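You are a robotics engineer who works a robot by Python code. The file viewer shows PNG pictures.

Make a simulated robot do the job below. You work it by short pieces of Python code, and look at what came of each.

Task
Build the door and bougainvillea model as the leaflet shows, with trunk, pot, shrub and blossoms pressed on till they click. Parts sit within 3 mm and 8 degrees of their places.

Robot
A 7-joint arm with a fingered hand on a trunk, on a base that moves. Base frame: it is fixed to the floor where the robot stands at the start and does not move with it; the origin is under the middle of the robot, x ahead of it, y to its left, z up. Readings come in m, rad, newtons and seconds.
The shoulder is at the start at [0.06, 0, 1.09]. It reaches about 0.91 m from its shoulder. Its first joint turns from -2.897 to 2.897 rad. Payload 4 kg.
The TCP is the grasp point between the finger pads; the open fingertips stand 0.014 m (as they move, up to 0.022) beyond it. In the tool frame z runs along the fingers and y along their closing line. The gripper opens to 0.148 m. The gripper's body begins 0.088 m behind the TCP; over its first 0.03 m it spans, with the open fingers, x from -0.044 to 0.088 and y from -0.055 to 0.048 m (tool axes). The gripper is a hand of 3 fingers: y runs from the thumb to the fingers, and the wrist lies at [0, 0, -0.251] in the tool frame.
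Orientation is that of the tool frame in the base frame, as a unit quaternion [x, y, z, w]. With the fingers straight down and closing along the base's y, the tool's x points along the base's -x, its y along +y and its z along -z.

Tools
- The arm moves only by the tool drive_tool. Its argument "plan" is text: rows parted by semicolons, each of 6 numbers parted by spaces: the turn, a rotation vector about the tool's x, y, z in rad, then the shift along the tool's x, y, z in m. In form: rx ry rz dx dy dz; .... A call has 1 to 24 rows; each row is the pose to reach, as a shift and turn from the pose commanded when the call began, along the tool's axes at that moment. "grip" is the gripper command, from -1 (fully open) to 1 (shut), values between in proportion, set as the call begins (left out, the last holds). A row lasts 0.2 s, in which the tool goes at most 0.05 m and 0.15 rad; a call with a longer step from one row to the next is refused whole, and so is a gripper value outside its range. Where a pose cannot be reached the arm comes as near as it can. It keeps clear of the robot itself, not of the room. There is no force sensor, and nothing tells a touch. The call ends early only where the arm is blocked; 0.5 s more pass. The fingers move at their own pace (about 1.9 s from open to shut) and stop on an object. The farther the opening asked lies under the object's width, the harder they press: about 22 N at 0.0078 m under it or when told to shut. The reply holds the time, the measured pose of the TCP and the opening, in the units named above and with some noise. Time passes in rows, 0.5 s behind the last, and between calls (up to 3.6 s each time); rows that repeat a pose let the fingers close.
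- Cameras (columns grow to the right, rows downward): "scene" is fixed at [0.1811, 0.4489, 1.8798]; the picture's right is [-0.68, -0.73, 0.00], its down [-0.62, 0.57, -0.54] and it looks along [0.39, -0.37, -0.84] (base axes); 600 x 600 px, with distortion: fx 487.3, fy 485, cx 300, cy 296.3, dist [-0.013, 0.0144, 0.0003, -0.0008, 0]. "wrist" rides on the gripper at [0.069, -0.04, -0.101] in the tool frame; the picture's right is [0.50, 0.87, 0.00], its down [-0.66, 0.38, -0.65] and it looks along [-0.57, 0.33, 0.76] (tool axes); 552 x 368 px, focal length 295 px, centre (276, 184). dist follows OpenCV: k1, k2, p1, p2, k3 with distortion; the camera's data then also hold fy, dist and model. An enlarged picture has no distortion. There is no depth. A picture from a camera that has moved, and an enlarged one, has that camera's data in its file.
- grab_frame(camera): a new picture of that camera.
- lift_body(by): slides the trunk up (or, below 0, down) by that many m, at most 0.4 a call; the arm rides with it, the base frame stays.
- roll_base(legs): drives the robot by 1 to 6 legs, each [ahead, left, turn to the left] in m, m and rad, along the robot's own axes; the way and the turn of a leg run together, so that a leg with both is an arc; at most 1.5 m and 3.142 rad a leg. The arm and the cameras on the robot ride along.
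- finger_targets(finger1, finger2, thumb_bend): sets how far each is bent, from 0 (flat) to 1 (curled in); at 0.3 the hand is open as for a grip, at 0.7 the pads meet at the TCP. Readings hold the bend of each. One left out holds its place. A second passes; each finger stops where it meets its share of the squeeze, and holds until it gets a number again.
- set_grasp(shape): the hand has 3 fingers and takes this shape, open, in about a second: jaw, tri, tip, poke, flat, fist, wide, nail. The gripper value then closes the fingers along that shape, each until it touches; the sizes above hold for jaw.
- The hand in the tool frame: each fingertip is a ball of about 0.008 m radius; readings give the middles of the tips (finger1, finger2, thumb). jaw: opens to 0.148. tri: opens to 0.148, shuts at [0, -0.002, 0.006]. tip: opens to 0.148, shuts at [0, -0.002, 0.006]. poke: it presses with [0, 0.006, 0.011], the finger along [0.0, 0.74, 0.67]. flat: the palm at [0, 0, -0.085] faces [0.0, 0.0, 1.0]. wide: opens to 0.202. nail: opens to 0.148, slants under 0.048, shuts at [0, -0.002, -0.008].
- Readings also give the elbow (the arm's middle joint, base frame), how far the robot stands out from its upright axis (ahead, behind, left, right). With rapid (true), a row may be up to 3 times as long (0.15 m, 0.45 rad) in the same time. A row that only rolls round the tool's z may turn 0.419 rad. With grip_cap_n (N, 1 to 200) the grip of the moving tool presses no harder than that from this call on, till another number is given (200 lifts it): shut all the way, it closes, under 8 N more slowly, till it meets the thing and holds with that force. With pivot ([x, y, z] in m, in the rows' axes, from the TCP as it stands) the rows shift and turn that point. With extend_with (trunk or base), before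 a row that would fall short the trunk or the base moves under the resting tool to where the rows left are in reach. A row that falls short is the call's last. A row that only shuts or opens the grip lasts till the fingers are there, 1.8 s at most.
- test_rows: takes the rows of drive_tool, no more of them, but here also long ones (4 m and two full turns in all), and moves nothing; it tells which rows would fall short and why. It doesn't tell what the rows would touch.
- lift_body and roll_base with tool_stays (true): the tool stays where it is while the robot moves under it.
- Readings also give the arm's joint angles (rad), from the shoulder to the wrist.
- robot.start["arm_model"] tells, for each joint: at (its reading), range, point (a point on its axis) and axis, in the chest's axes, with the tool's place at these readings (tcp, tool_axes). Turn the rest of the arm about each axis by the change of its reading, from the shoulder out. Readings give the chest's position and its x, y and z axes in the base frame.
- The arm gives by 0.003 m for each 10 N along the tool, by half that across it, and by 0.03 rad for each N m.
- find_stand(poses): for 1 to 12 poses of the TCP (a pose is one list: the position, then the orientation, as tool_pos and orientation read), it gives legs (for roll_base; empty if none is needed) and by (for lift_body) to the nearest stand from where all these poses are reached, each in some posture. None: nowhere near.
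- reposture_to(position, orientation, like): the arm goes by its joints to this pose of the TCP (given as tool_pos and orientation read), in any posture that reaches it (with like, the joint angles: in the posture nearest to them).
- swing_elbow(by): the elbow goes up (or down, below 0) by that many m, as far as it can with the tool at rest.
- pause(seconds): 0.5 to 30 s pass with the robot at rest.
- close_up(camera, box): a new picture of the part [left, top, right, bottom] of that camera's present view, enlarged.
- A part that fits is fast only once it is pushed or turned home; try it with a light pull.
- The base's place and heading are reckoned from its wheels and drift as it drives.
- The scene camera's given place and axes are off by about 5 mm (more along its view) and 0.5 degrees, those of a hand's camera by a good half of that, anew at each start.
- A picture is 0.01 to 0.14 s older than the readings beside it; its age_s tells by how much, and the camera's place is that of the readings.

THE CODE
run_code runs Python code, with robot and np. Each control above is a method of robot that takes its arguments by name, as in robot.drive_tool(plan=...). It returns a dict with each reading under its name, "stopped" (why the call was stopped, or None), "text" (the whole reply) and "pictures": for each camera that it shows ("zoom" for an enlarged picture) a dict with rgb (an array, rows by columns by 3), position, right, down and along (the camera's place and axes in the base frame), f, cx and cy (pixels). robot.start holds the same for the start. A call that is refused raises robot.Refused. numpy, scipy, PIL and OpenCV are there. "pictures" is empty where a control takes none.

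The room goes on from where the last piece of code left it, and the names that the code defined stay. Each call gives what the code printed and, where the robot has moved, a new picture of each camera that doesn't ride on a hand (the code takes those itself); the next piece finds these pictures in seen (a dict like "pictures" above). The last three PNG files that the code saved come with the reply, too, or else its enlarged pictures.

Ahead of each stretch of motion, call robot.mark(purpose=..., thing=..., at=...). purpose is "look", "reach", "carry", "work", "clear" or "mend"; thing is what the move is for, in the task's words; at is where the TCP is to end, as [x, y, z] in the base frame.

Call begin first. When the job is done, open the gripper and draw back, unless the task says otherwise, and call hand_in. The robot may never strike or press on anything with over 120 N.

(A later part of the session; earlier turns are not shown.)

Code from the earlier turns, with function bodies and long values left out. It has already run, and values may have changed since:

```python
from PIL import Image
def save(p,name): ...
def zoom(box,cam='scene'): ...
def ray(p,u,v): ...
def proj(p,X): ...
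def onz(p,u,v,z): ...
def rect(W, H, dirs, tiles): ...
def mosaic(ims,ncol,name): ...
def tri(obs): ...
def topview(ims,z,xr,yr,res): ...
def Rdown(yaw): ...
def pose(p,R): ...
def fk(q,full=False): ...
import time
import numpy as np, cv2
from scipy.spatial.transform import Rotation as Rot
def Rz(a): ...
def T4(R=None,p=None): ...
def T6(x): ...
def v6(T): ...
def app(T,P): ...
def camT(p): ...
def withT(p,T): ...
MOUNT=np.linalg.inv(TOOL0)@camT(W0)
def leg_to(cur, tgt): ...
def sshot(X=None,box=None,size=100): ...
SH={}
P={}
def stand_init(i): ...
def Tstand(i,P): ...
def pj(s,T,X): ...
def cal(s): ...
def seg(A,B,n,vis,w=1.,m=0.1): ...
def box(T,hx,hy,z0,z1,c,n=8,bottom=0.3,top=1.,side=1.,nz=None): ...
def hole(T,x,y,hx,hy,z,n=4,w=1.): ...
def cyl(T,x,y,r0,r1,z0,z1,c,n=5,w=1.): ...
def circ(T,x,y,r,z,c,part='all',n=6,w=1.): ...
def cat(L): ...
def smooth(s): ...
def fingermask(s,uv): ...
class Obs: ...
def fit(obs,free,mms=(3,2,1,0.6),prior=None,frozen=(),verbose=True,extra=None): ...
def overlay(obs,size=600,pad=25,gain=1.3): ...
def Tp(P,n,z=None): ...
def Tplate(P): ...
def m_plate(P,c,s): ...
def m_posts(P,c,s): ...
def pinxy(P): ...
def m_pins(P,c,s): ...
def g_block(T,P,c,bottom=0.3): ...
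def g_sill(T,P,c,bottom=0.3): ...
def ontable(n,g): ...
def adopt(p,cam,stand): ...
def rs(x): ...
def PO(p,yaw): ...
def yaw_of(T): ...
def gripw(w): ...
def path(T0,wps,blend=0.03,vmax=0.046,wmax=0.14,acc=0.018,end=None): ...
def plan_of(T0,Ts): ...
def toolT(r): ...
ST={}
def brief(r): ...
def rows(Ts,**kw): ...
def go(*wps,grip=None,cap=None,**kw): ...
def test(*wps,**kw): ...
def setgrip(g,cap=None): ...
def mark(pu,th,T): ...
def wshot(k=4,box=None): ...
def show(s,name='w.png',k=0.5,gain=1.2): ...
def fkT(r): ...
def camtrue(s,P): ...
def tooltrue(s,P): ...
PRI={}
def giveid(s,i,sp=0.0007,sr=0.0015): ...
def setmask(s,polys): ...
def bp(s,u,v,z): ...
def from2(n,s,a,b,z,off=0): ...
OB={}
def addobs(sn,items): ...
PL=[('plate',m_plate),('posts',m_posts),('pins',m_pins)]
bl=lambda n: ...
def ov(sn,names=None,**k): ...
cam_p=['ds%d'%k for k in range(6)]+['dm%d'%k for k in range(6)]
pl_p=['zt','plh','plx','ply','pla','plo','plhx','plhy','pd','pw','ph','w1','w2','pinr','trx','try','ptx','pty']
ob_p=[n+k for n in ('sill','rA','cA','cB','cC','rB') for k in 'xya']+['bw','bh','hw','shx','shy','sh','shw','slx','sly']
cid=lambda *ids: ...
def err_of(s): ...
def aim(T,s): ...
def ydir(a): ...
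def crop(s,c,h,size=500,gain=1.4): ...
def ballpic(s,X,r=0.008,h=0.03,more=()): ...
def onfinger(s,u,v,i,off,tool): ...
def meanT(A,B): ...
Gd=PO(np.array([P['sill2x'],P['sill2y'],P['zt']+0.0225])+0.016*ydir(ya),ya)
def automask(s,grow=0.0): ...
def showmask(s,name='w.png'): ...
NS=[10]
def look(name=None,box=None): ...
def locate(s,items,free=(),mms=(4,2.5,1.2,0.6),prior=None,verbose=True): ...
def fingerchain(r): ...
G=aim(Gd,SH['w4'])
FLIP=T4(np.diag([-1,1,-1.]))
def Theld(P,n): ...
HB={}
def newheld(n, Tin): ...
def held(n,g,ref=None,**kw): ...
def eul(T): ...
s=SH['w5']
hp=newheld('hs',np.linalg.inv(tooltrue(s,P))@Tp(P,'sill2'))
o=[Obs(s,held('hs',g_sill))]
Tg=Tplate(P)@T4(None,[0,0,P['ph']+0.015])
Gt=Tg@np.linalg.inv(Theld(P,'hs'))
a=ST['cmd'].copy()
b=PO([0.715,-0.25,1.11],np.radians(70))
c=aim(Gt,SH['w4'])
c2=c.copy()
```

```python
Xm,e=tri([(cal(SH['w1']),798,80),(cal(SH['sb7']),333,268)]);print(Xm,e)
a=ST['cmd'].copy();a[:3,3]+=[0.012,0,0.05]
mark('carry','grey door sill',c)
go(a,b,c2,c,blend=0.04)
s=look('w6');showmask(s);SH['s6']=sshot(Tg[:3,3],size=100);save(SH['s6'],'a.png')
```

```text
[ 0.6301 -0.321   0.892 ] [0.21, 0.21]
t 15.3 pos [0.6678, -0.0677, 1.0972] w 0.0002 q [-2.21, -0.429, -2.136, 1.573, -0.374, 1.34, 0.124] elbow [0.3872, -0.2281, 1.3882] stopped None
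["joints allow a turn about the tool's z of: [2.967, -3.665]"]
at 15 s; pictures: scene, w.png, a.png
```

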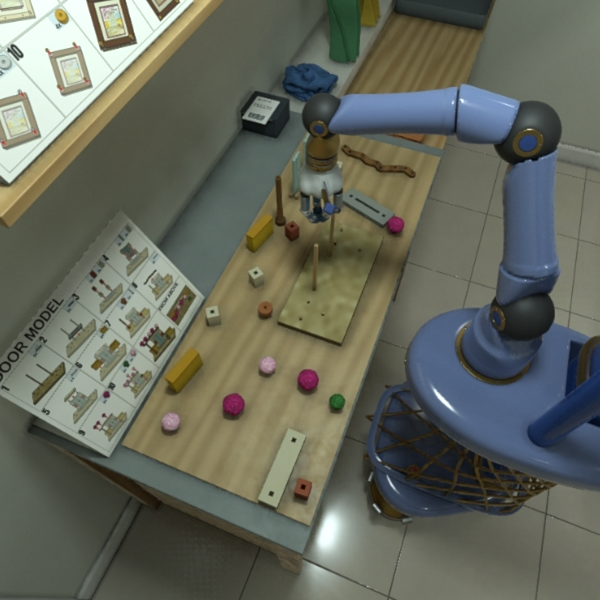

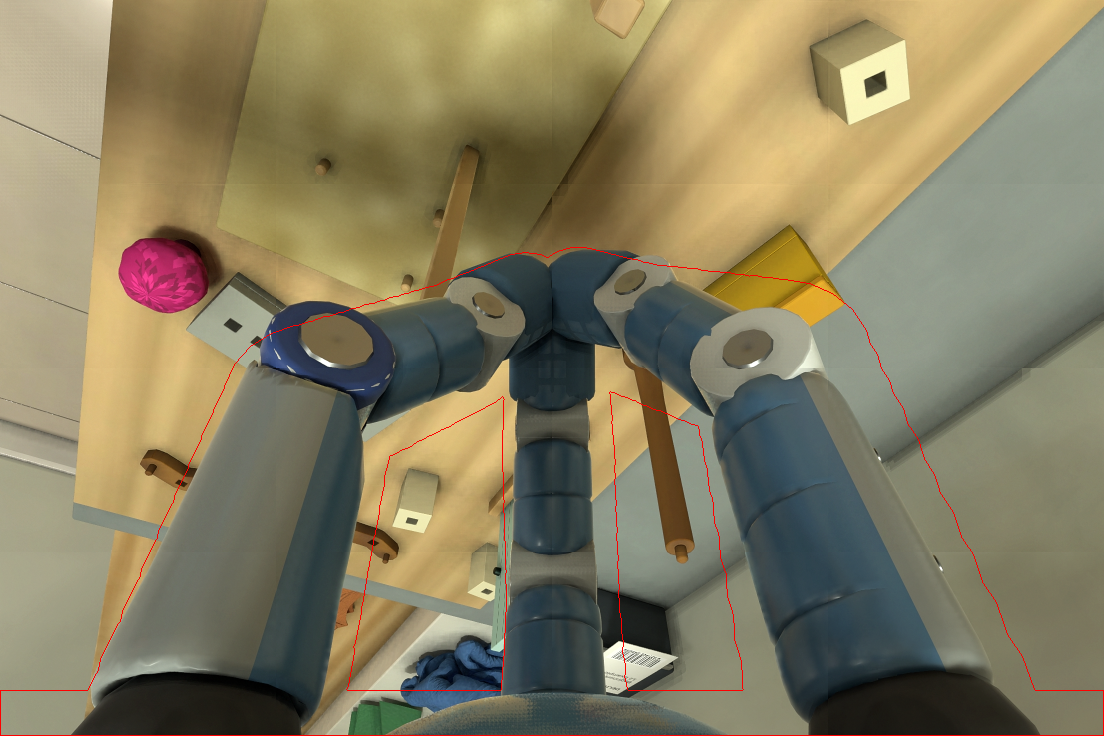

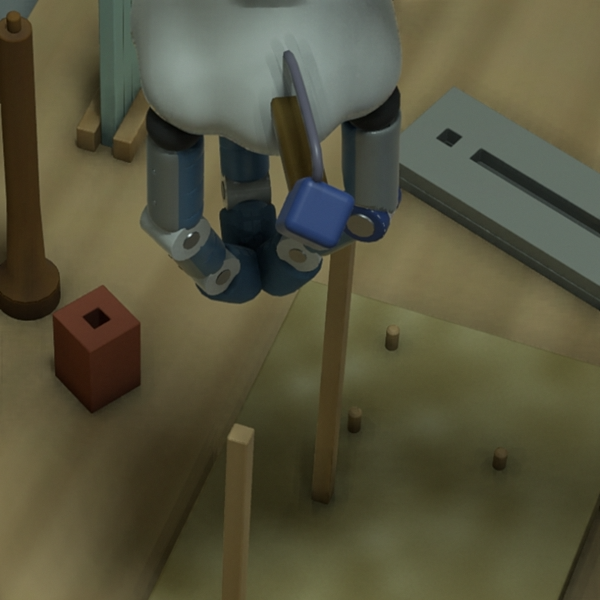

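```python
def bluemask(s):
    im=cv2.GaussianBlur(np.asarray(s['rgb']),(0,0),0.8).astype(float);return (im[...,2]>im[...,0]*1.02+2).astype(np.uint8)
def hull(views,r0):
    rr=np.arange(r0-0.025,r0+0.03,0.0004);zz=np.arange(-0.02,0.035,0.0004);tt=np.arange(-0.014,0.0141,0.001)
    Rr,Zz,Tt=np.meshgrid(rr,zz,tt);ok=np.ones(Rr.shape,bool)
    for s,tl,i in views:
        az=np.radians([30,150,270][i]);er=np.array([np.cos(az),np.sin(az),0]);et=np.array([-er[1],er[0],0])
        im=cv2.GaussianBlur(np.asarray(s['rgb']),(0,0),0.8).astype(float)
        bg=(im[...,0]>im[...,2]*1.33+3)|((im[...,1]>im[...,2]*1.3+3))
        for sg in (1,-1):
            X=app(tl,Rr[...,None]*er+sg*Tt[...,None]*et+Zz[...,None]*np.array([0,0,1.]));uv=pj(s,camtrue(s,P),X).astype(int)
            H,W=bg.shape;ins=(uv[...,0]>=0)&(uv[...,0]<W)&(uv[...,1]>=0)&(uv[...,1]<H)
            ok&=~(ins&bg[np.clip(uv[...,1],0,H-1),np.clip(uv[...,0],0,W-1)])
    im=(ok.sum(2)*255/len(tt)).astype(np.uint8);im=cv2.cvtColor(cv2.resize(im,None,fx=4,fy=4,interpolation=cv2.INTER_NEAREST),cv2.COLOR_GRAY2RGB)
    f=lambda r,z:(int((r-rr[0])/0.0001),int((z-zz[0])/0.0001))
    cv2.circle(im,f(r0,0.006),80,(255,0,0),1)
    for z in (0,0.01,0.02,0.03): cv2.line(im,(0,f(0,z)[1]),(600,f(0,z)[1]),(0,160,255),1)
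    return im[:550,:550]
tl=tooltrue(SH['w3'],P);t5=tooltrue(SH['w5'],P)
v1=[(SH['w3'],tl,i) for i in range(3)]+[(SH['s3'],tl,i) for i in range(2)]+[(SH['s3n'],tl,0)]
v2=[(SH['w5'],t5,i) for i in range(2)]+[(SH['s5'],t5,i) for i in range(2)]
mosaic([hull(v1,0.0626),hull(v2,0.040)],2,'m.png')
SH['s6b']=sshot(box=[320,160,420,260]);save(SH['s6b'],'a.png')
```

```text
at 15 s; pictures: m.png, a.png
```

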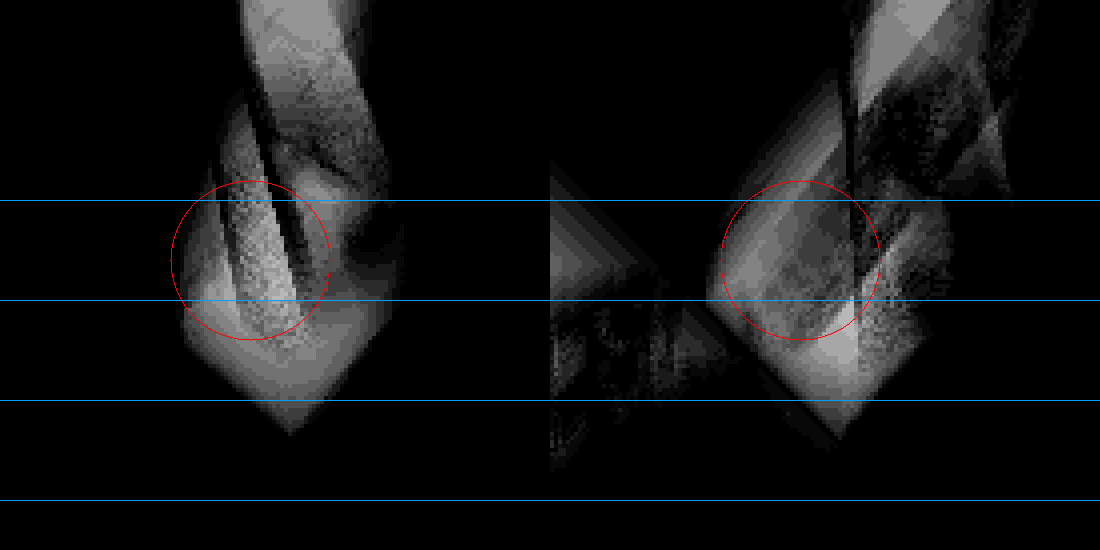

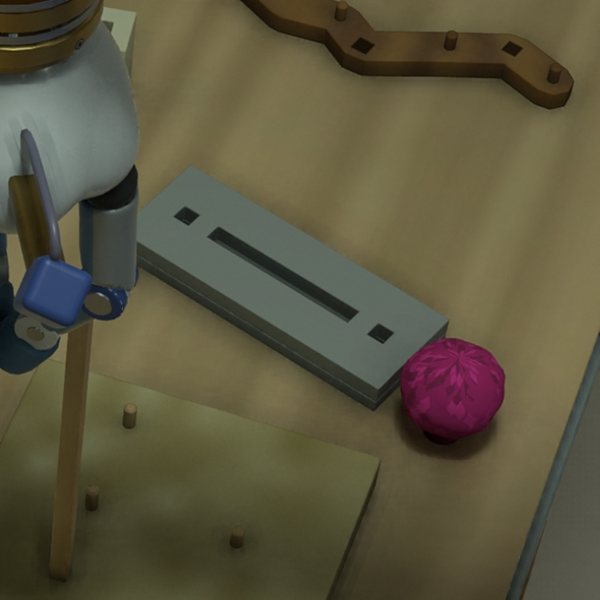

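```python
s=SH['w5'];tips=app(tooltrue(s,P),s['tips'])
mosaic([ballpic(q,X,h=0.022) for q in (s,SH['s5']) for X in tips],3,'m.png')
s=SH['s6b'];A=bp(s,186,215,P['zt']+P['sh']);B=bp(s,380,333,P['zt']+P['sh'])
P['sill3x'],P['sill3y']=((A+B)/2)[:2];P['sill3a']=float(np.arctan2(*(A-B)[[1,0]]))
addobs('s6b',[('sill',ontable('sill3',g_sill))]);fit([OB['s6b','sill']],['sill3x','sill3y','sill3a'],mms=(2,1,0.6))
print(ST['r']['text'])
```

```text
sill3x=735.16(0.04)  sill3y=-325.67(0.04)  sill3a=105.20(0.96)
med|res| mm, n: [(0.04, 146)]
t: 15.3
tool_pos: [0.6678, -0.0677, 1.0972]
orientation: [0.534, 0.846, 0.001, 0.003]
width: 0.0002
shape: jaw
bend: [0.71, 0.71, 0.7]
fingertips: [[0.0044, 0.0016, 0.0052], [-0.0049, 0.0031, 0.0064], [-0.0004, -0.008, 0.0059]]
joint angles: [-2.21, -0.429, -2.136, 1.573, -0.374, 1.34, 0.124]
elbow: [0.3872, -0.2281, 1.3882]
joints allow a turn about the tool's z of: [2.967, -3.665]
trunk travel left (down, up): [-0.525, 0.065]
robot x, y, heading: [0.1776, -0.2072, 0.452]
stands out: [0.55, 0.348, 0.327, 0.286]
chest position: [0.1787, -0.2103, 1.0901]
chest axes: [[0.8997, 0.4364, -0.0001], [-0.4364, 0.8997, 0.0001], [0.0001, -0.0001, 1.0]]
at 15 s; pictures: m.png
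```

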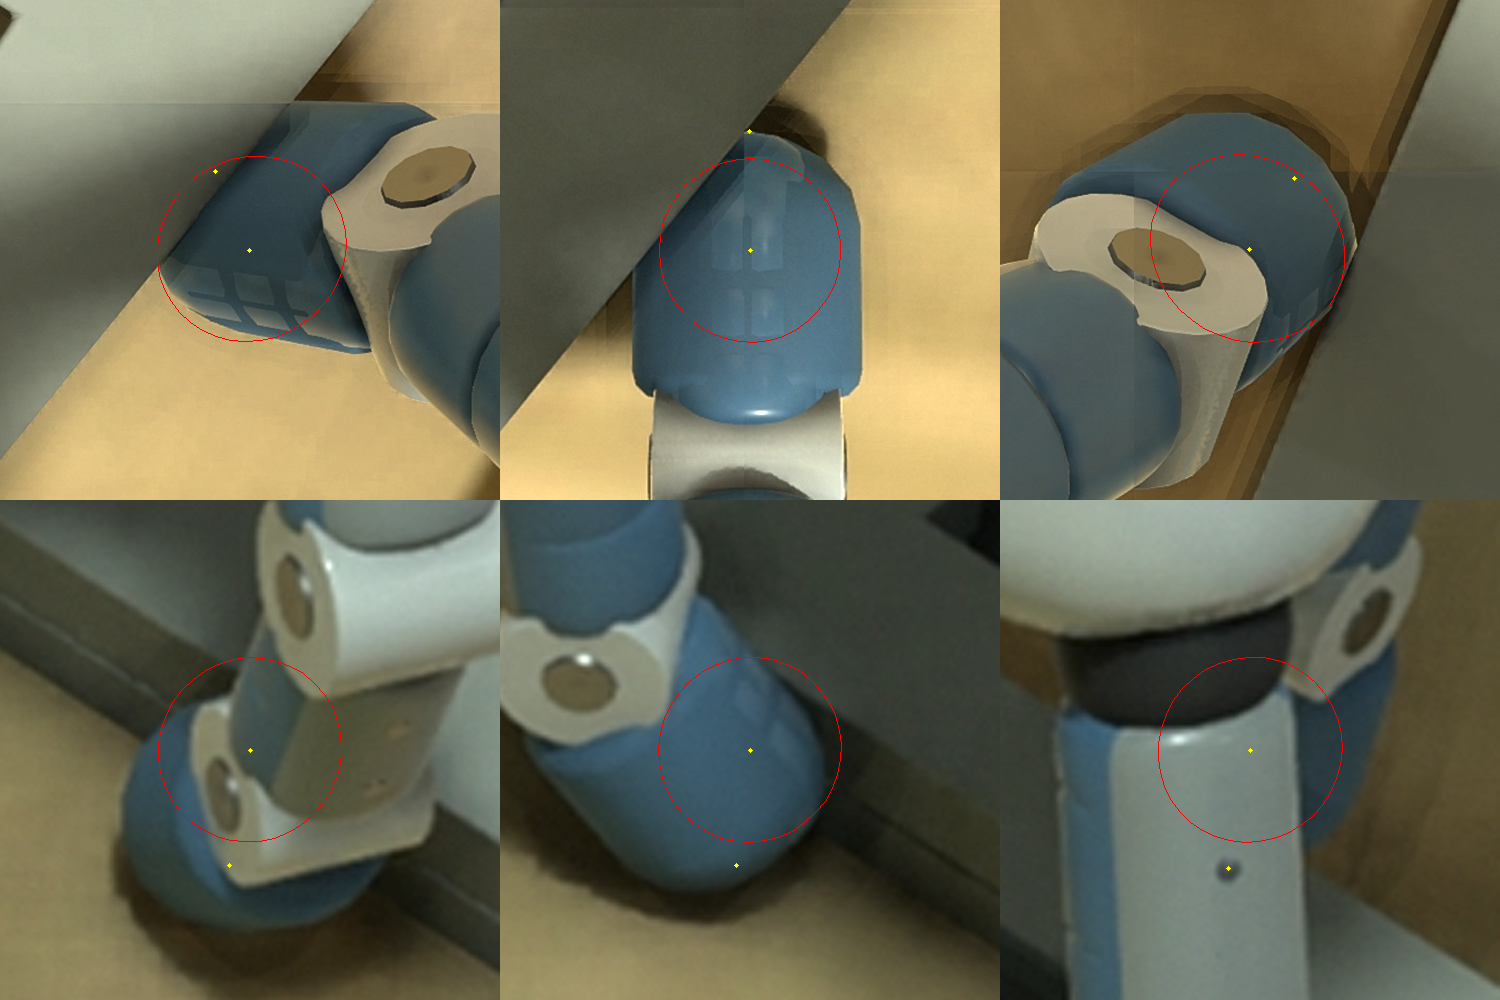

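```python
s=SH['w6']
o=locate(s,[PL[0],PL[1],PL[2],bl('cA'),bl('cC'),('sill',ontable('sill3',g_sill))])
tl=tooltrue(s,P)
SH['s6w']=sshot(app(tl,np.array([0,0,-0.2])),size=100)
q=SH['s6w'];im=np.ascontiguousarray(np.clip(q['rgb']*1.5,0,255).astype(np.uint8))
for z in np.r_[np.arange(0,-0.3,-0.05),-0.251]:
    uv=pj(q,camtrue(q,P),app(tl,np.array([0,0,z])))-0.5;cv2.circle(im,(int(round(uv[0])),int(round(uv[1]))),2,(255,0,0),-1)
Image.fromarray(im).resize((1200,1200),Image.LANCZOS).save('a.png');mosaic([overlay(o,size=1000)],1,'m.png')
```

```text
cw6_0=1.99(0.04)  cw6_1=2.17(0.05)  cw6_2=-0.33(0.05)  cw6_3=0.14(0.23)  cw6_4=-2.92(0.17)  cw6_5=0.44(0.10)
med|res| mm, n: [(0.4, 37), (0.2, 44), (0.24, 30), (0.06, 88), (0.14, 88), (0.08, 62)]
at 15 s; pictures: a.png, m.png
```

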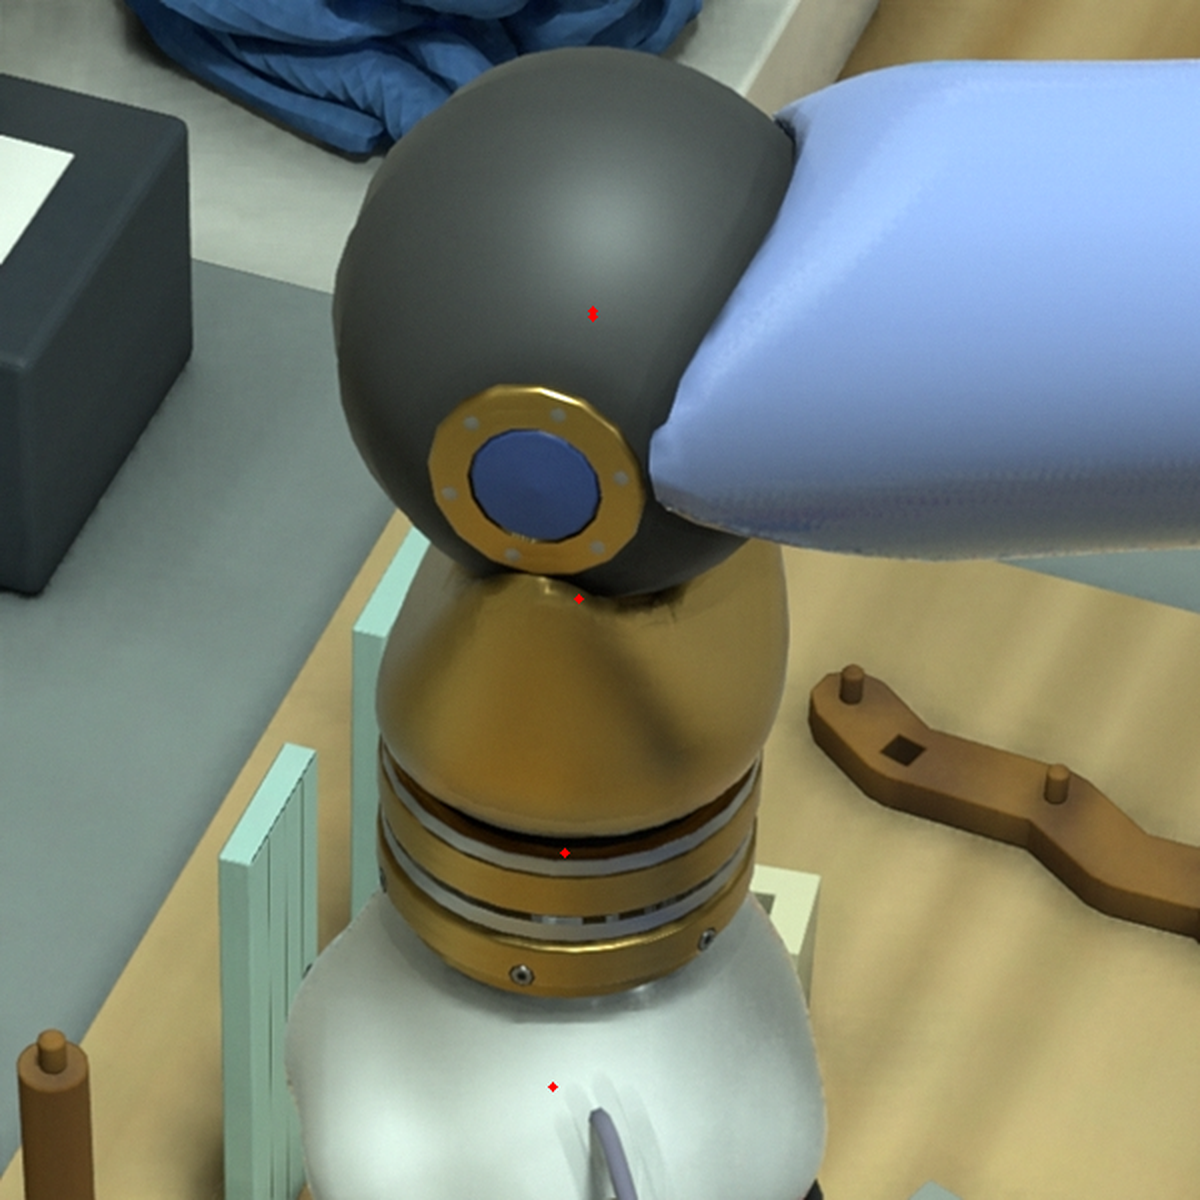

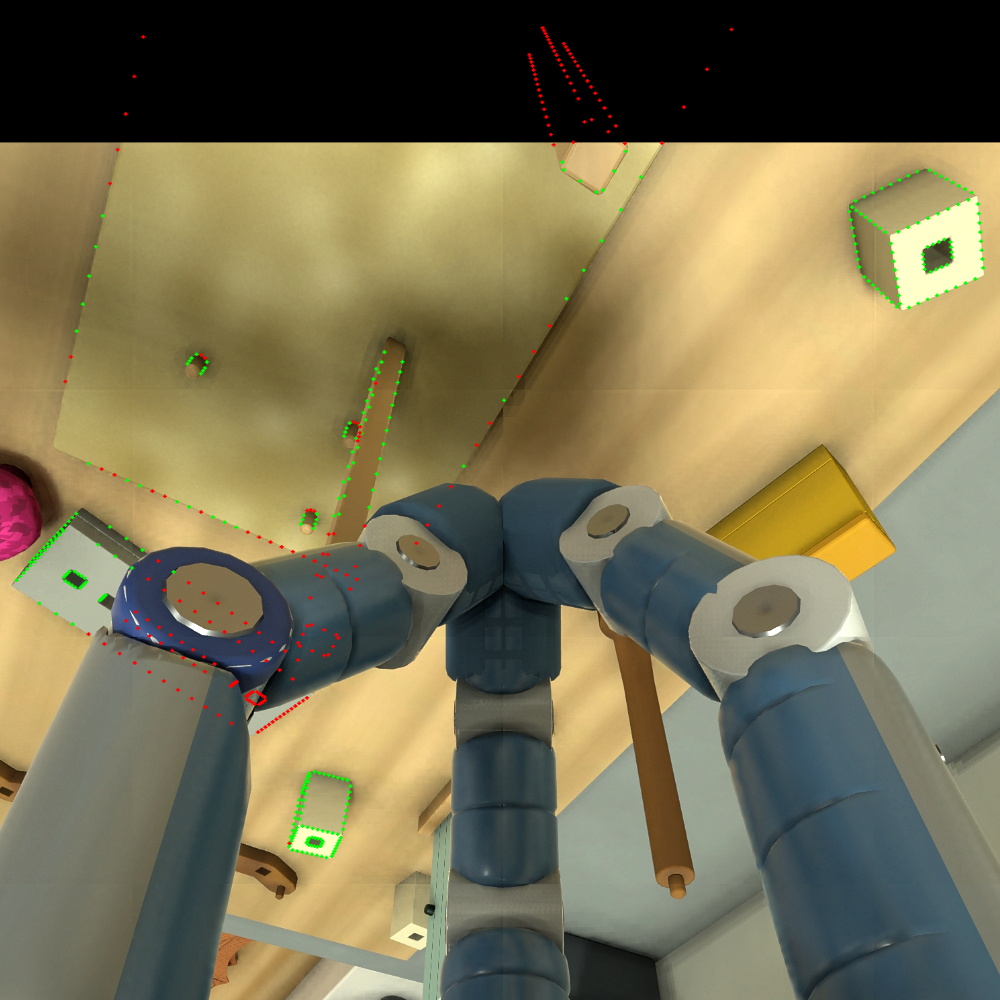

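```python
src4=r'''
class Rec(dict):
    def __getitem__(s,k): s.used.add(k);return dict.__getitem__(s,k)
def fit(obs,free,mms=(3,2,1,0.6),prior=None,frozen=(),verbose=True,extra=None,iters=4):
    prior=prior or {};free=list(dict.fromkeys(free));allo=list(obs)+list(frozen);dep=[]
    for o in allo:
        Q=Rec(P);Q.used=set();o.pts(Q);dep.append([k for k,nm in enumerate(free) if nm in Q.used])
    for mm in mms:
        for o in obs: o.search(P,mm)
        for it in range(iters):
            A=np.zeros((len(free),)*2);b=np.zeros(len(free))
            for o,dp in zip(allo,dep):
                if not o.ok.any() or not dp: continue
                sg=o.sig();r=o.res(P)/sg
                cs=np.maximum(1.2,mm*0.25*o.ppm[o.ok]/sg) if any(o is x for x in obs) else 1.2
                w=o.w*o.wt[o.ok]/(1+(r/cs)**2);J=np.zeros((len(r),len(dp)))
                for j,k in enumerate(dp):
                    Q=dict(P);Q[free[k]]+=1e-5;J[:,j]=(o.res(Q)/sg-r)/1e-5
                A[np.ix_(dp,dp)]+=J.T@(J*w[:,None]);b[dp]-=J.T@(w*r)
            for k,nm in enumerate(free):
                mu,sd=prior.get(nm,(P[nm],0.02));A[k,k]+=1/sd**2;b[k]+=(mu-P[nm])/sd**2
            if extra:
                e=extra(P);Je=np.stack([(extra({**P,nm:P[nm]+1e-5})-e)/1e-5 for nm in free],1);A+=Je.T@Je;b-=Je.T@e
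            d=np.linalg.solve(A,b)
            for k,nm in enumerate(free): P[nm]+=d[k]
    sd=np.sqrt(np.diag(np.linalg.inv(A)))
    if verbose:
        print('  '.join('%s=%.2f(%.2f)'%(nm,P[nm]*1000,sd[k]*1000) for k,nm in enumerate(free)))
        print('med|res| mm, n:',[(round(float(np.median(np.abs(o.res(P)/o.ppm[o.ok]))),2) if o.ok.any() else None,int(o.ok.sum())) for o in obs])
'''
exec(src4)
# tie the poses to the mean of the two pose sources
for nm in ('w2','w3','w4'):
    s=SH[nm];old=tooltrue(s,P);s['cam_tool']=s['tool'].copy();m=meanT(s['tool'],s['read']);m[:3,:3]=s['tool'][:3,:3];s['tool']=m
    P.update(zip(cid(nm),v6(np.linalg.inv(m)@old)))
t0=time.time()
ALLP=cam_p+['st0x','st0y','st0a']+pl_p+ob_p+[n+k for n in('sill2','sill3') for k in 'xya']+cid('w0','w1','w2','w3','w4','w5','w6')
OB['w5','held']=Obs(SH['w5'],held('hs',g_sill))
fit(list(OB.values()),ALLP+hp,mms=(0.8,0.5),prior=PRI);print(time.time()-t0)
for nm in ('w2','w3','w4','w5','w6'):
    s=SH[nm];Ti=np.linalg.inv(tooltrue(s,P));print(nm,'cam',v6(Ti@s['cam_tool'])*1000,'read',v6(Ti@s['read'])[:3]*1000,'cmd',v6(Ti@s['cmd'])*1000,tooltrue(s,P)[2,3]-P['zt'])
```

```text
ds0=5.35(2.08)  ds1=-1.57(1.65)  ds2=-0.62(3.77)  ds3=-4.01(0.24)  ds4=-0.47(1.19)  ds5=0.72(1.86)  dm0=0.15(1.00)  dm1=-0.29(1.56)  dm2=0.15(1.92)  dm3=0.48(0.83)  dm4=0.35(1.60)  dm5=3.87(1.78)  st0x=2.52(1.72)  st0y=2.49(1.70)  st0a=4.28(2.13)  zt=864.57(2.34)  plh=21.30(0.08)  plx=653.12(1.05)  ply=-73.91(1.02)  pla=-1130.83(2.20)  plo=-30.49(0.09)  plhx=169.49(0.47)  plhy=79.24(0.22)  pd=55.89(0.16)  pw=3.75(0.02)  ph=174.89(0.49)  w1=95.97(0.27)  w2=145.96(0.41)  pinr=2.92(0.02)  trx=-115.09(0.33)  try=-43.92(0.15)  ptx=100.01(0.29)  pty=-64.94(0.19)  sillx=790.72(1.02)  silly=-302.87(1.01)  silla=34.64(2.23)  rAx=802.94(0.99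)  rAy=-109.44(0.99)  rAa=-1674.17(2.92)  cAx=753.52(1.10)  cAy=56.39(1.17)  cAa=-1718.97(2.92)  cBx=737.45(1.28)  cBy=201.68(1.44)  cBa=-2069.01(3.53)  cCx=885.35(1.11)  cCy=-360.02(1.12)  cCa=3715.07(2.97)  rBx=311.08(1.94)  rBy=313.06(1.94)  rBa=3637.38(3.87)  bw=13.83(0.04)  bh=42.48(0.13)  hw=4.48(0.02)  shx=74.74(0.21)  shy=27.85(0.08)  sh=15.47(0.07)  shw=4.48(0.02)  slx=40.60(0.12)  sly=4.48(0.02)  sill2x=731.96(1.04)  sill2y=-324.07(1.03)  sill2a=77.57(2.23)  sill3x=733.22(1.04)  sill3y=-326.48(1.03)  sill3a=105.37(2.36)  cw0_0=-0.12(1.27)  cw0_1=0.12(1.27)  cw0_2=-0.82(0.61)  cw0_3=-0.75(0.84)  cw0_4=-0.19(0.87)  cw0_5=-0.22(1.95)  cw1_0=-0.82(0.82)  cw1_1=-0.50(0.82)  cw1_2=0.09(0.60)  cw1_3=-0.77(0.82)  cw1_4=-2.48(0.85)  cw1_5=0.65(0.85)  cw2_0=-0.09(0.59)  cw2_1=-0.45(0.58)  cw2_2=-0.49(0.49)  cw2_3=-0.66(0.88)  cw2_4=2.44(1.05)  cw2_5=-0.25(0.85)  cw3_0=0.84(0.60)  cw3_1=-0.80(0.58)  cw3_2=0.90(0.59)  cw3_3=0.63(1.34)  cw3_4=1.04(1.17)  cw3_5=-1.09(0.93)  cw4_0=-0.34(0.56)  cw4_1=1.17(0.56)  cw4_2=-0.03(0.54)  cw4_3=1.22(0.95)  cw4_4=0.17(1.01)  cw4_5=-1.67(0.87)  cw5_0=0.32(0.57)  cw5_1=0.23(0.61)  cw5_2=0.70(0.64)  cw5_3=-0.89(1.53)  cw5_4=2.50(1.54)  cw5_5=3.02(1.27)  cw6_0=0.21(1.07)  cw6_1=0.17(1.04)  cw6_2=-0.31(0.55)  cw6_3=0.68(0.84)  cw6_4=-3.05(0.85)  cw6_5=0.25(0.84)  hs_0=1.75(1.00)  hs_1=-0.64(0.98)  hs_2=-1.37(2.24)  hs_3=0.50(2.23)  hs_4=1.45(1.27)  hs_5=-3.28(2.29)
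med|res| mm, n: [(0.08, 142), (0.18, 104), (0.18, 60), (0.06, 102), (0.08, 88), (0.09, 67), (0.1, 88), (0.14, 65), (0.18, 11), (0.11, 30), (0.19, 54), (0.3, 8), (0.19, 30), (0.2, 42), (0.06, 62), (0.06, 77), (0.1, 64), (0.05, 120), (0.17, 30), (0.12, 88), (0.05, 41), (0.14, 30), (0.05, 140), (0.11, 88), (0.05, 88), (0.08, 88), (0.08, 88), (0.06, 88), (0.17, 17), (0.05, 17), (0.04, 101), (0.06, 59), (0.12, 64), (0.08, 138), (0.03, 56), (0.04, 18), (0.12, 10), (0.05, 98), (0.06, 37), (0.06, 9), (0.05, 17), (0.1, 29), (0.02, 2), (0.05, 6), (0.07, 146), (0.24, 37), (0.11, 44), (0.3, 30), (0.05, 88), (0.1, 88), (0.06, 62), (0.04, 97)]
20.798372268676758
w2 cam [-0.9264  0.7349  1.2885  0.6642 -2.4386  0.252 ] read [ 1.0981  0.1554 -0.3017] cmd [ 1.7037  0.2747 -1.9985  2.3056 -4.9336 -0.4639] 0.10842232933367868
w3 cam [-1.606   1.4357 -1.464  -0.6278 -1.0402  1.0863] read [-0.0755  0.1554 -0.3294] cmd [ 1.1247  1.4182  1.1111  2.1296 -1.6796  0.3326] 0.018200111942475172
w4 cam [-0.6926 -0.5028  0.1323 -1.2202 -0.1656  1.6731] read [ 1.3689 -1.8423 -0.0781] cmd [ 0.2698 -0.58   -0.3574 -2.2416  0.5127 -3.3979] 0.05135176078779036
w5 cam [-1.0152 -0.2381 -1.1529  0.8885 -2.4953 -3.0195] read [ 0.384  -0.2206 -0.2423] cmd [-0.435   0.0245 -1.4898 -1.1558 -1.5874 -0.329 ] 0.020786714551731977
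w6 cam [ 0.2694  0.1629  0.3277 -0.6769  3.0493 -0.2536] read [-0.6899 -0.4994  0.2964] cmd [ 1.9313 -0.6508  0.1846  3.1219  4.0402 -0.7966] 0.23292480236771507
at 15 s; pictures: none, as the robot has not moved
```

```python
def look(name=None,box=None):
    s=wshot(box=box);NS[0]+=1;name=name or 'w%d'%NS[0];s['cam_tool']=s['tool'].copy()
    m=s['tool'].copy();m[:3,3]=0.3*m[:3,3]+0.7*s['read'][:3,3];s['tool']=m
    giveid(s,name,0.0008,0.002);automask(s);SH[name]=s;s['name']=name;return s
ya=P['sill3a']+np.pi/2
Gd=PO(np.array([P['sill3x'],P['sill3y'],P['zt']+0.0198])+0.0135*ydir(ya),ya)
H=Gd.copy();H[2,3]+=0.03
b=PO([0.715,-0.25,1.105],np.radians(72));h2=H.copy();h2[2,3]+=0.05
mark('mend','grey door sill',H)
go(b,h2,H,grip=gripw(0.124),cap=200,blend=0.04)
s=look('w7');o=locate(s,[('sill',ontable('sill3',g_sill)),PL[0],PL[2],bl('rA')])
print('sill in tool',eul(np.linalg.inv(tooltrue(s,P))@Tp(P,'sill3')@FLIP),eul(err_of(s)))
mosaic([overlay(o,size=900)],1,'a.png')
```

```text
t 18.9 pos [0.7337, -0.3142, 0.9147] w 0.1234 q [-1.805, -0.927, -2.128, 1.555, -0.845, 1.145, -1.361] elbow [0.4355, -0.384, 1.2769] stopped None
["joints allow a turn about the tool's z of: [4.538, -1.745]"]
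cw7_0=0.72(0.03)  cw7_1=-0.17(0.02)  cw7_2=0.68(0.04)  cw7_3=-1.75(0.41)  cw7_4=-1.09(0.55)  cw7_5=-1.12(0.19)
med|res| mm, n: [(0.04, 99), (0.19, 36), (0.03, 8), (0.05, 25)]
sill in tool [  1.5  -12.07  49.42  -0.14   0.2    0.04] [-1.32 -1.31  0.4   0.14 -0.2  -0.04]
at 19 s; pictures: scene, a.png
```

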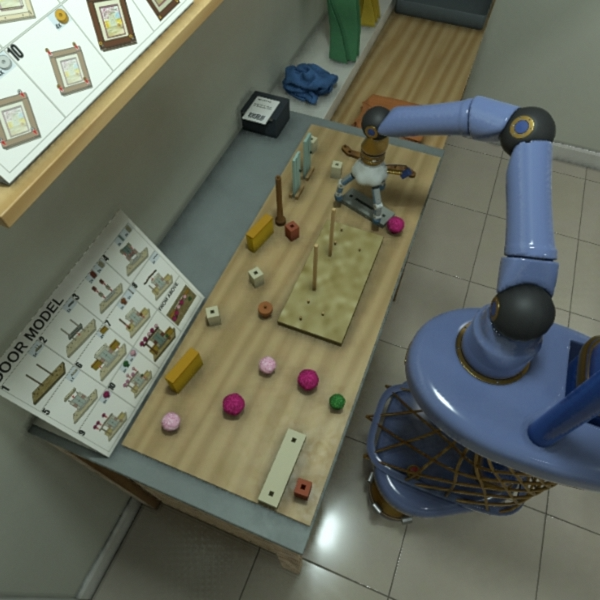

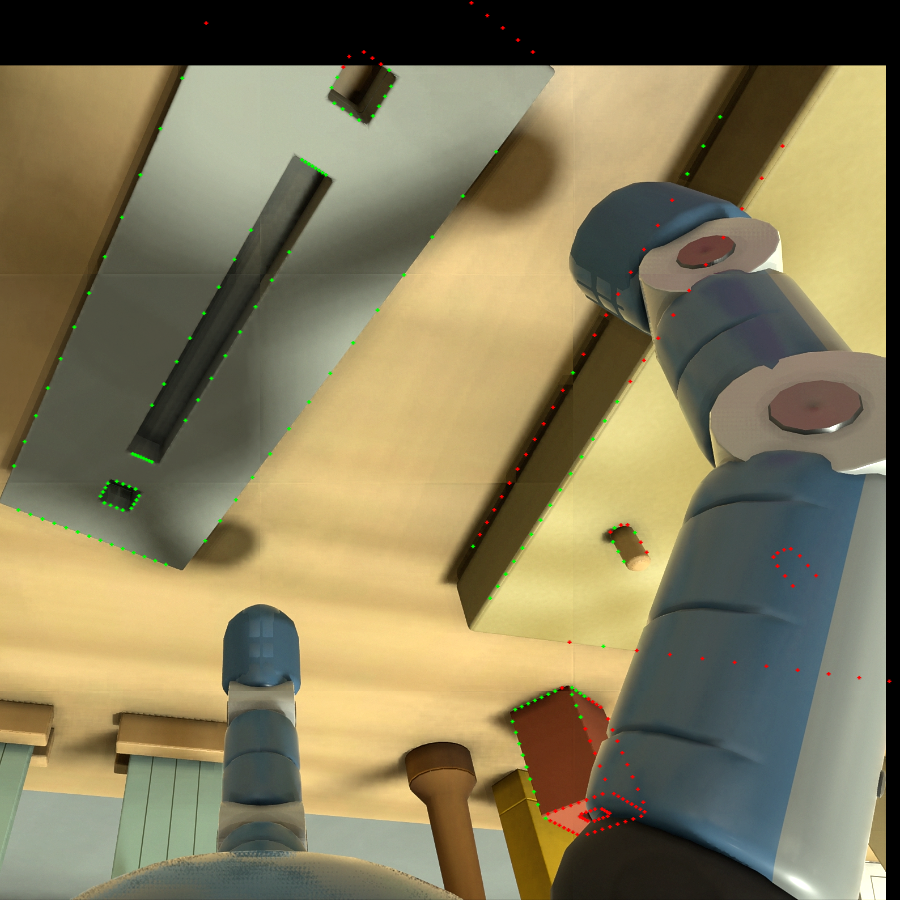

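```python
G=aim(Gd,s);G[2,3]+=0.0004
mark('reach','grey door sill',G)
go(G,acc=0.01,end=0.004)
setgrip(1)
s=look('w8')
hp=newheld('hs2',np.linalg.inv(tooltrue(s,P))@Tp(P,'sill3'))
o=[Obs(s,held('hs2',g_sill))];fit(o,hp,mms=(3,2,1,0.6));print(eul(Theld(P,'hs2')@FLIP))
```

```text
t 20.0 pos [0.732, -0.3129, 0.885] w 0.1234 q [-1.827, -0.96, -2.176, 1.569, -0.859, 1.091, -1.351] elbow [0.4441, -0.3827, 1.2654] stopped None
["joints allow a turn about the tool's z of: [4.538, -1.745]"]
t 22.5 pos [0.7322, -0.3131, 0.885] w 0.0748 q [-1.827, -0.96, -2.176, 1.569, -0.86, 1.089, -1.351] elbow [0.4441, -0.3827, 1.2654] stopped None
["joints allow a turn about the tool's z of: [4.538, -1.745]"]
[[0.0358, 0.021, 0.0059], [-0.0343, 0.0195, 0.0056], [0.0, -0.0498, 0.0057]] [0.52, 0.53, 0.47]
hs2_0=-0.34(0.03)  hs2_1=-0.10(0.02)  hs2_2=0.25(0.06)  hs2_3=0.67(2.03)  hs2_4=2.31(0.85)  hs2_5=0.16(0.41)
med|res| mm, n: [(0.04, 98)]
[  0.41 -14.15  20.6    0.23  -0.12   0.1 ]
at 23 s; pictures: scene, 267_zoom.png, 268_zoom.png, 269_zoom.png
```

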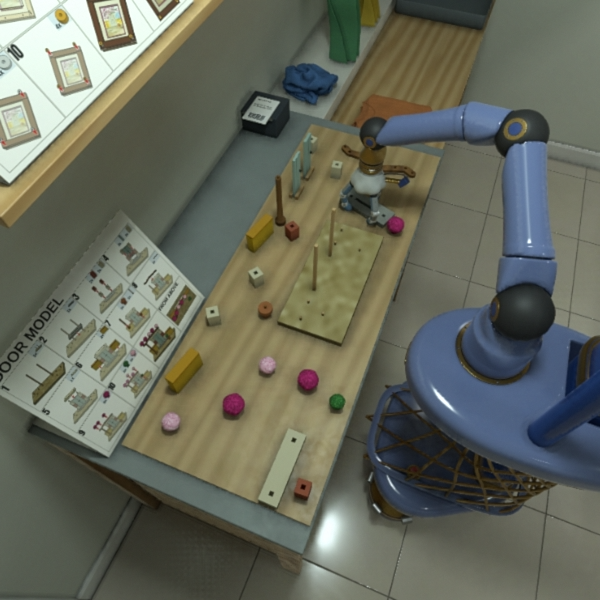

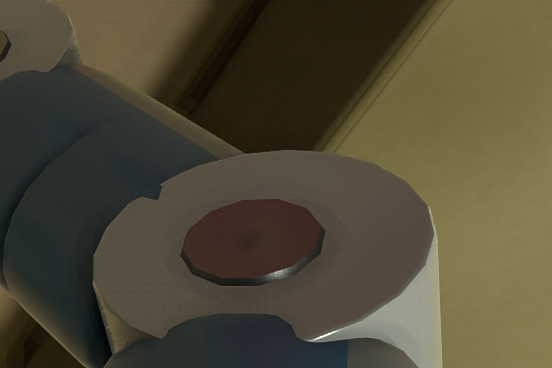

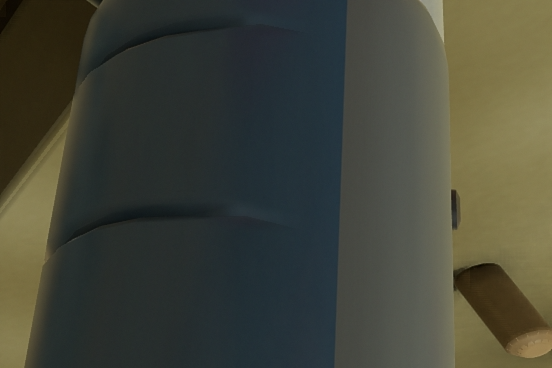

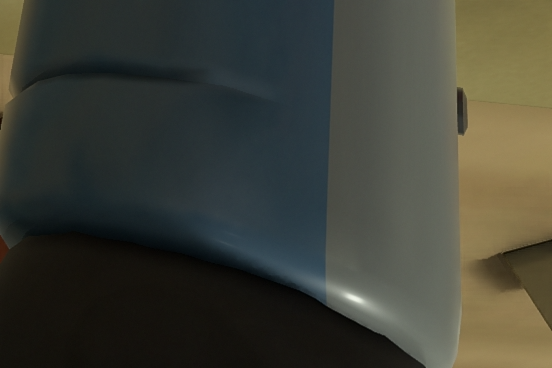

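```python
def dz(T,d,dx=0,dy=0):
    T=T.copy();T[:3,3]+=[dx,dy,d];return T
mark('carry','grey door sill',dz(G,0.012))
rows([dz(G,0.002),dz(G,0.006),dz(G,0.012)]);print(ST['r']['fingertips'])
s=look('w9');o=[Obs(s,held('hs2',g_sill))];fit(o,hp,mms=(4,2,1,0.6));print(eul(Theld(P,'hs2')@FLIP))
mosaic([overlay(o,size=700)],1,'a.png');save(sshot(G[:3,3]+[0,0,0.02],size=70),'b.png')
```

```text
t 23.6 pos [0.7329, -0.3139, 0.8972] w 0.0611 q [-1.819, -0.944, -2.161, 1.562, -0.846, 1.114, -1.361] elbow [0.4365, -0.3809, 1.2689] stopped None
["joints allow a turn about the tool's z of: [4.538, -1.745]"]
[[0.0156, 0.0184, 0.0024], [-0.0153, 0.018, 0.0002], [-0.0004, -0.0482, 0.0064]]
hs2_0=-0.23(0.03)  hs2_1=-0.97(0.02)  hs2_2=-1.51(0.07)  hs2_3=-40.99(2.04)  hs2_4=-20.61(0.91)  hs2_5=2.10(0.40)
med|res| mm, n: [(0.03, 97)]
[  0.07 -14.16  19.42  -2.16  -1.44   0.22]
at 24 s; pictures: scene, a.png, b.png
```

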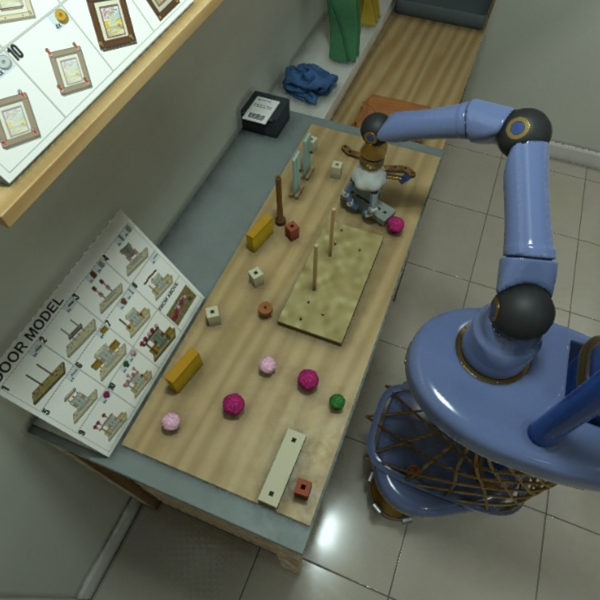

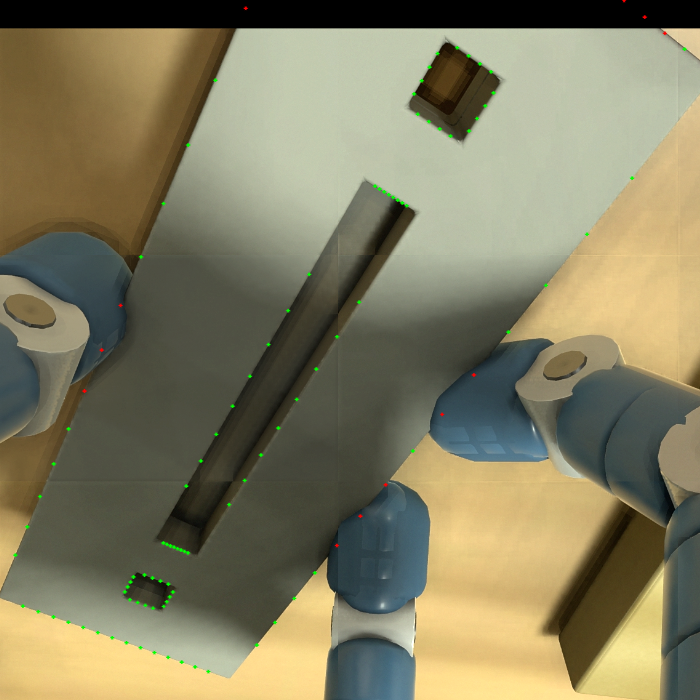

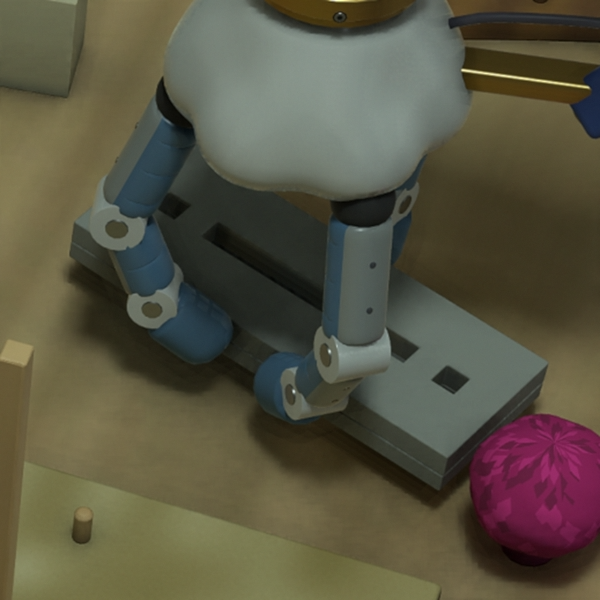

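```python
mark('mend','grey door sill',G)
rows([dz(G,0.006),dz(G,0.001),dz(G,-0.0005)]);print(ST['r']['fingertips'])
G=ST['cmd'].copy()
setgrip(gripw(0.094))
s=look('w10');P['sill4x'],P['sill4y'],P['sill4a']=P['sill3x'],P['sill3y'],P['sill3a']
hp=newheld('hs3',Theld(P,'hs2'));o=[Obs(s,held('hs3',g_sill))];fit(o,hp,mms=(5,3,2,1,0.6));print(eul(Theld(P,'hs3')@FLIP))
mosaic([overlay(o,size=700)],1,'a.png')
```

```text
t 24.5 pos [0.731, -0.3132, 0.8859] w 0.0606 q [-1.822, -0.962, -2.173, 1.571, -0.864, 1.091, -1.349] elbow [0.4406, -0.3844, 1.2647] stopped None
["joints allow a turn about the tool's z of: [4.538, -1.745]"]
[[0.0156, 0.0184, 0.0024], [-0.0153, 0.018, 0.0002], [0.0004, -0.0473, 0.0059]]
t 26.1 pos [0.7311, -0.3133, 0.8858] w 0.096 q [-1.822, -0.962, -2.173, 1.573, -0.866, 1.091, -1.349] elbow [0.4406, -0.3844, 1.2647] stopped None
["joints allow a turn about the tool's z of: [4.538, -1.745]"]
[[0.0468, 0.0275, 0.0057], [-0.0469, 0.0276, 0.0054], [0.0003, -0.0572, 0.0068]] [0.45, 0.45, 0.44]
hs3_0=-0.31(0.03)  hs3_1=0.18(0.02)  hs3_2=1.20(0.06)  hs3_3=41.18(1.94)  hs3_4=22.49(0.83)  hs3_5=4.25(0.41)
med|res| mm, n: [(0.04, 103)]
[  0.25 -14.76  20.01   0.21  -0.16   0.46]
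at 26 s; pictures: scene, a.png
```

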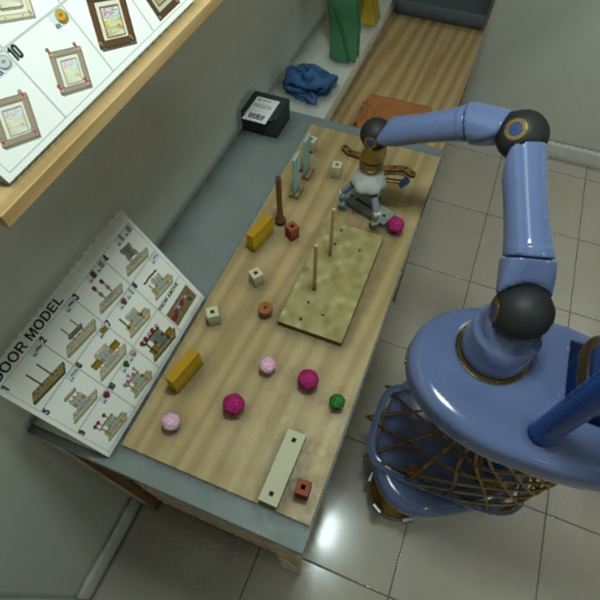

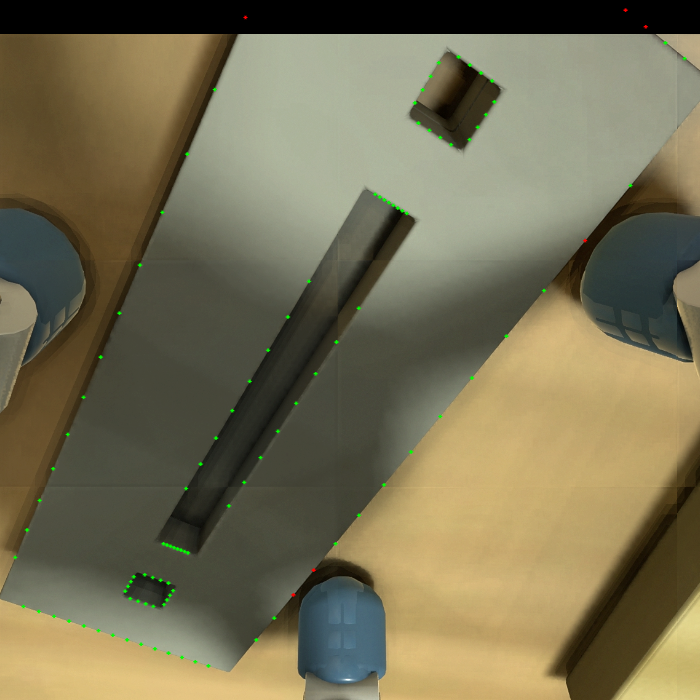

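```python
setgrip(1,cap=6)
mark('carry','grey door sill',dz(G,0.014))
rows([dz(G,0.0),dz(G,0.002),dz(G,0.007),dz(G,0.014)]);print(ST['r']['fingertips'])
s=look('w11');o=[Obs(s,held('hs3',g_sill))];fit(o,hp,mms=(4,2,1,0.6));print(eul(Theld(P,'hs3')@FLIP))
mosaic([overlay(o,size=600),sshot(G[:3,3]+[0,0,0.02],size=70)],2,'a.png')
```

```text
t 27.6 pos [0.7311, -0.313, 0.8858] w 0.0726 q [-1.822, -0.962, -2.173, 1.573, -0.866, 1.091, -1.349] elbow [0.4406, -0.3844, 1.2647] stopped None
["joints allow a turn about the tool's z of: [4.538, -1.745]"]
[[0.0339, 0.0198, 0.0066], [-0.0329, 0.0204, 0.0066], [0.0, -0.0512, 0.0056]] [0.53, 0.53, 0.47]
t 29.1 pos [0.7311, -0.3152, 0.8986] w 0.0664 q [-1.812, -0.942, -2.152, 1.566, -0.85, 1.114, -1.36] elbow [0.44, -0.384, 1.2728] stopped None
["joints allow a turn about the tool's z of: [4.538, -1.745]"]
[[0.0251, 0.0173, 0.0059], [-0.0274, 0.0168, 0.0047], [0.0005, -0.0496, 0.0059]]
hs3_0=-3.01(0.05)  hs3_1=-1.55(0.04)  hs3_2=3.63(0.12)  hs3_3=42.91(6.10)  hs3_4=15.46(1.97)  hs3_5=7.29(0.89)
med|res| mm, n: [(0.13, 71)]
[ -2.54 -16.53  22.42   0.31  -0.56   0.62]
at 29 s; pictures: scene, a.png
```

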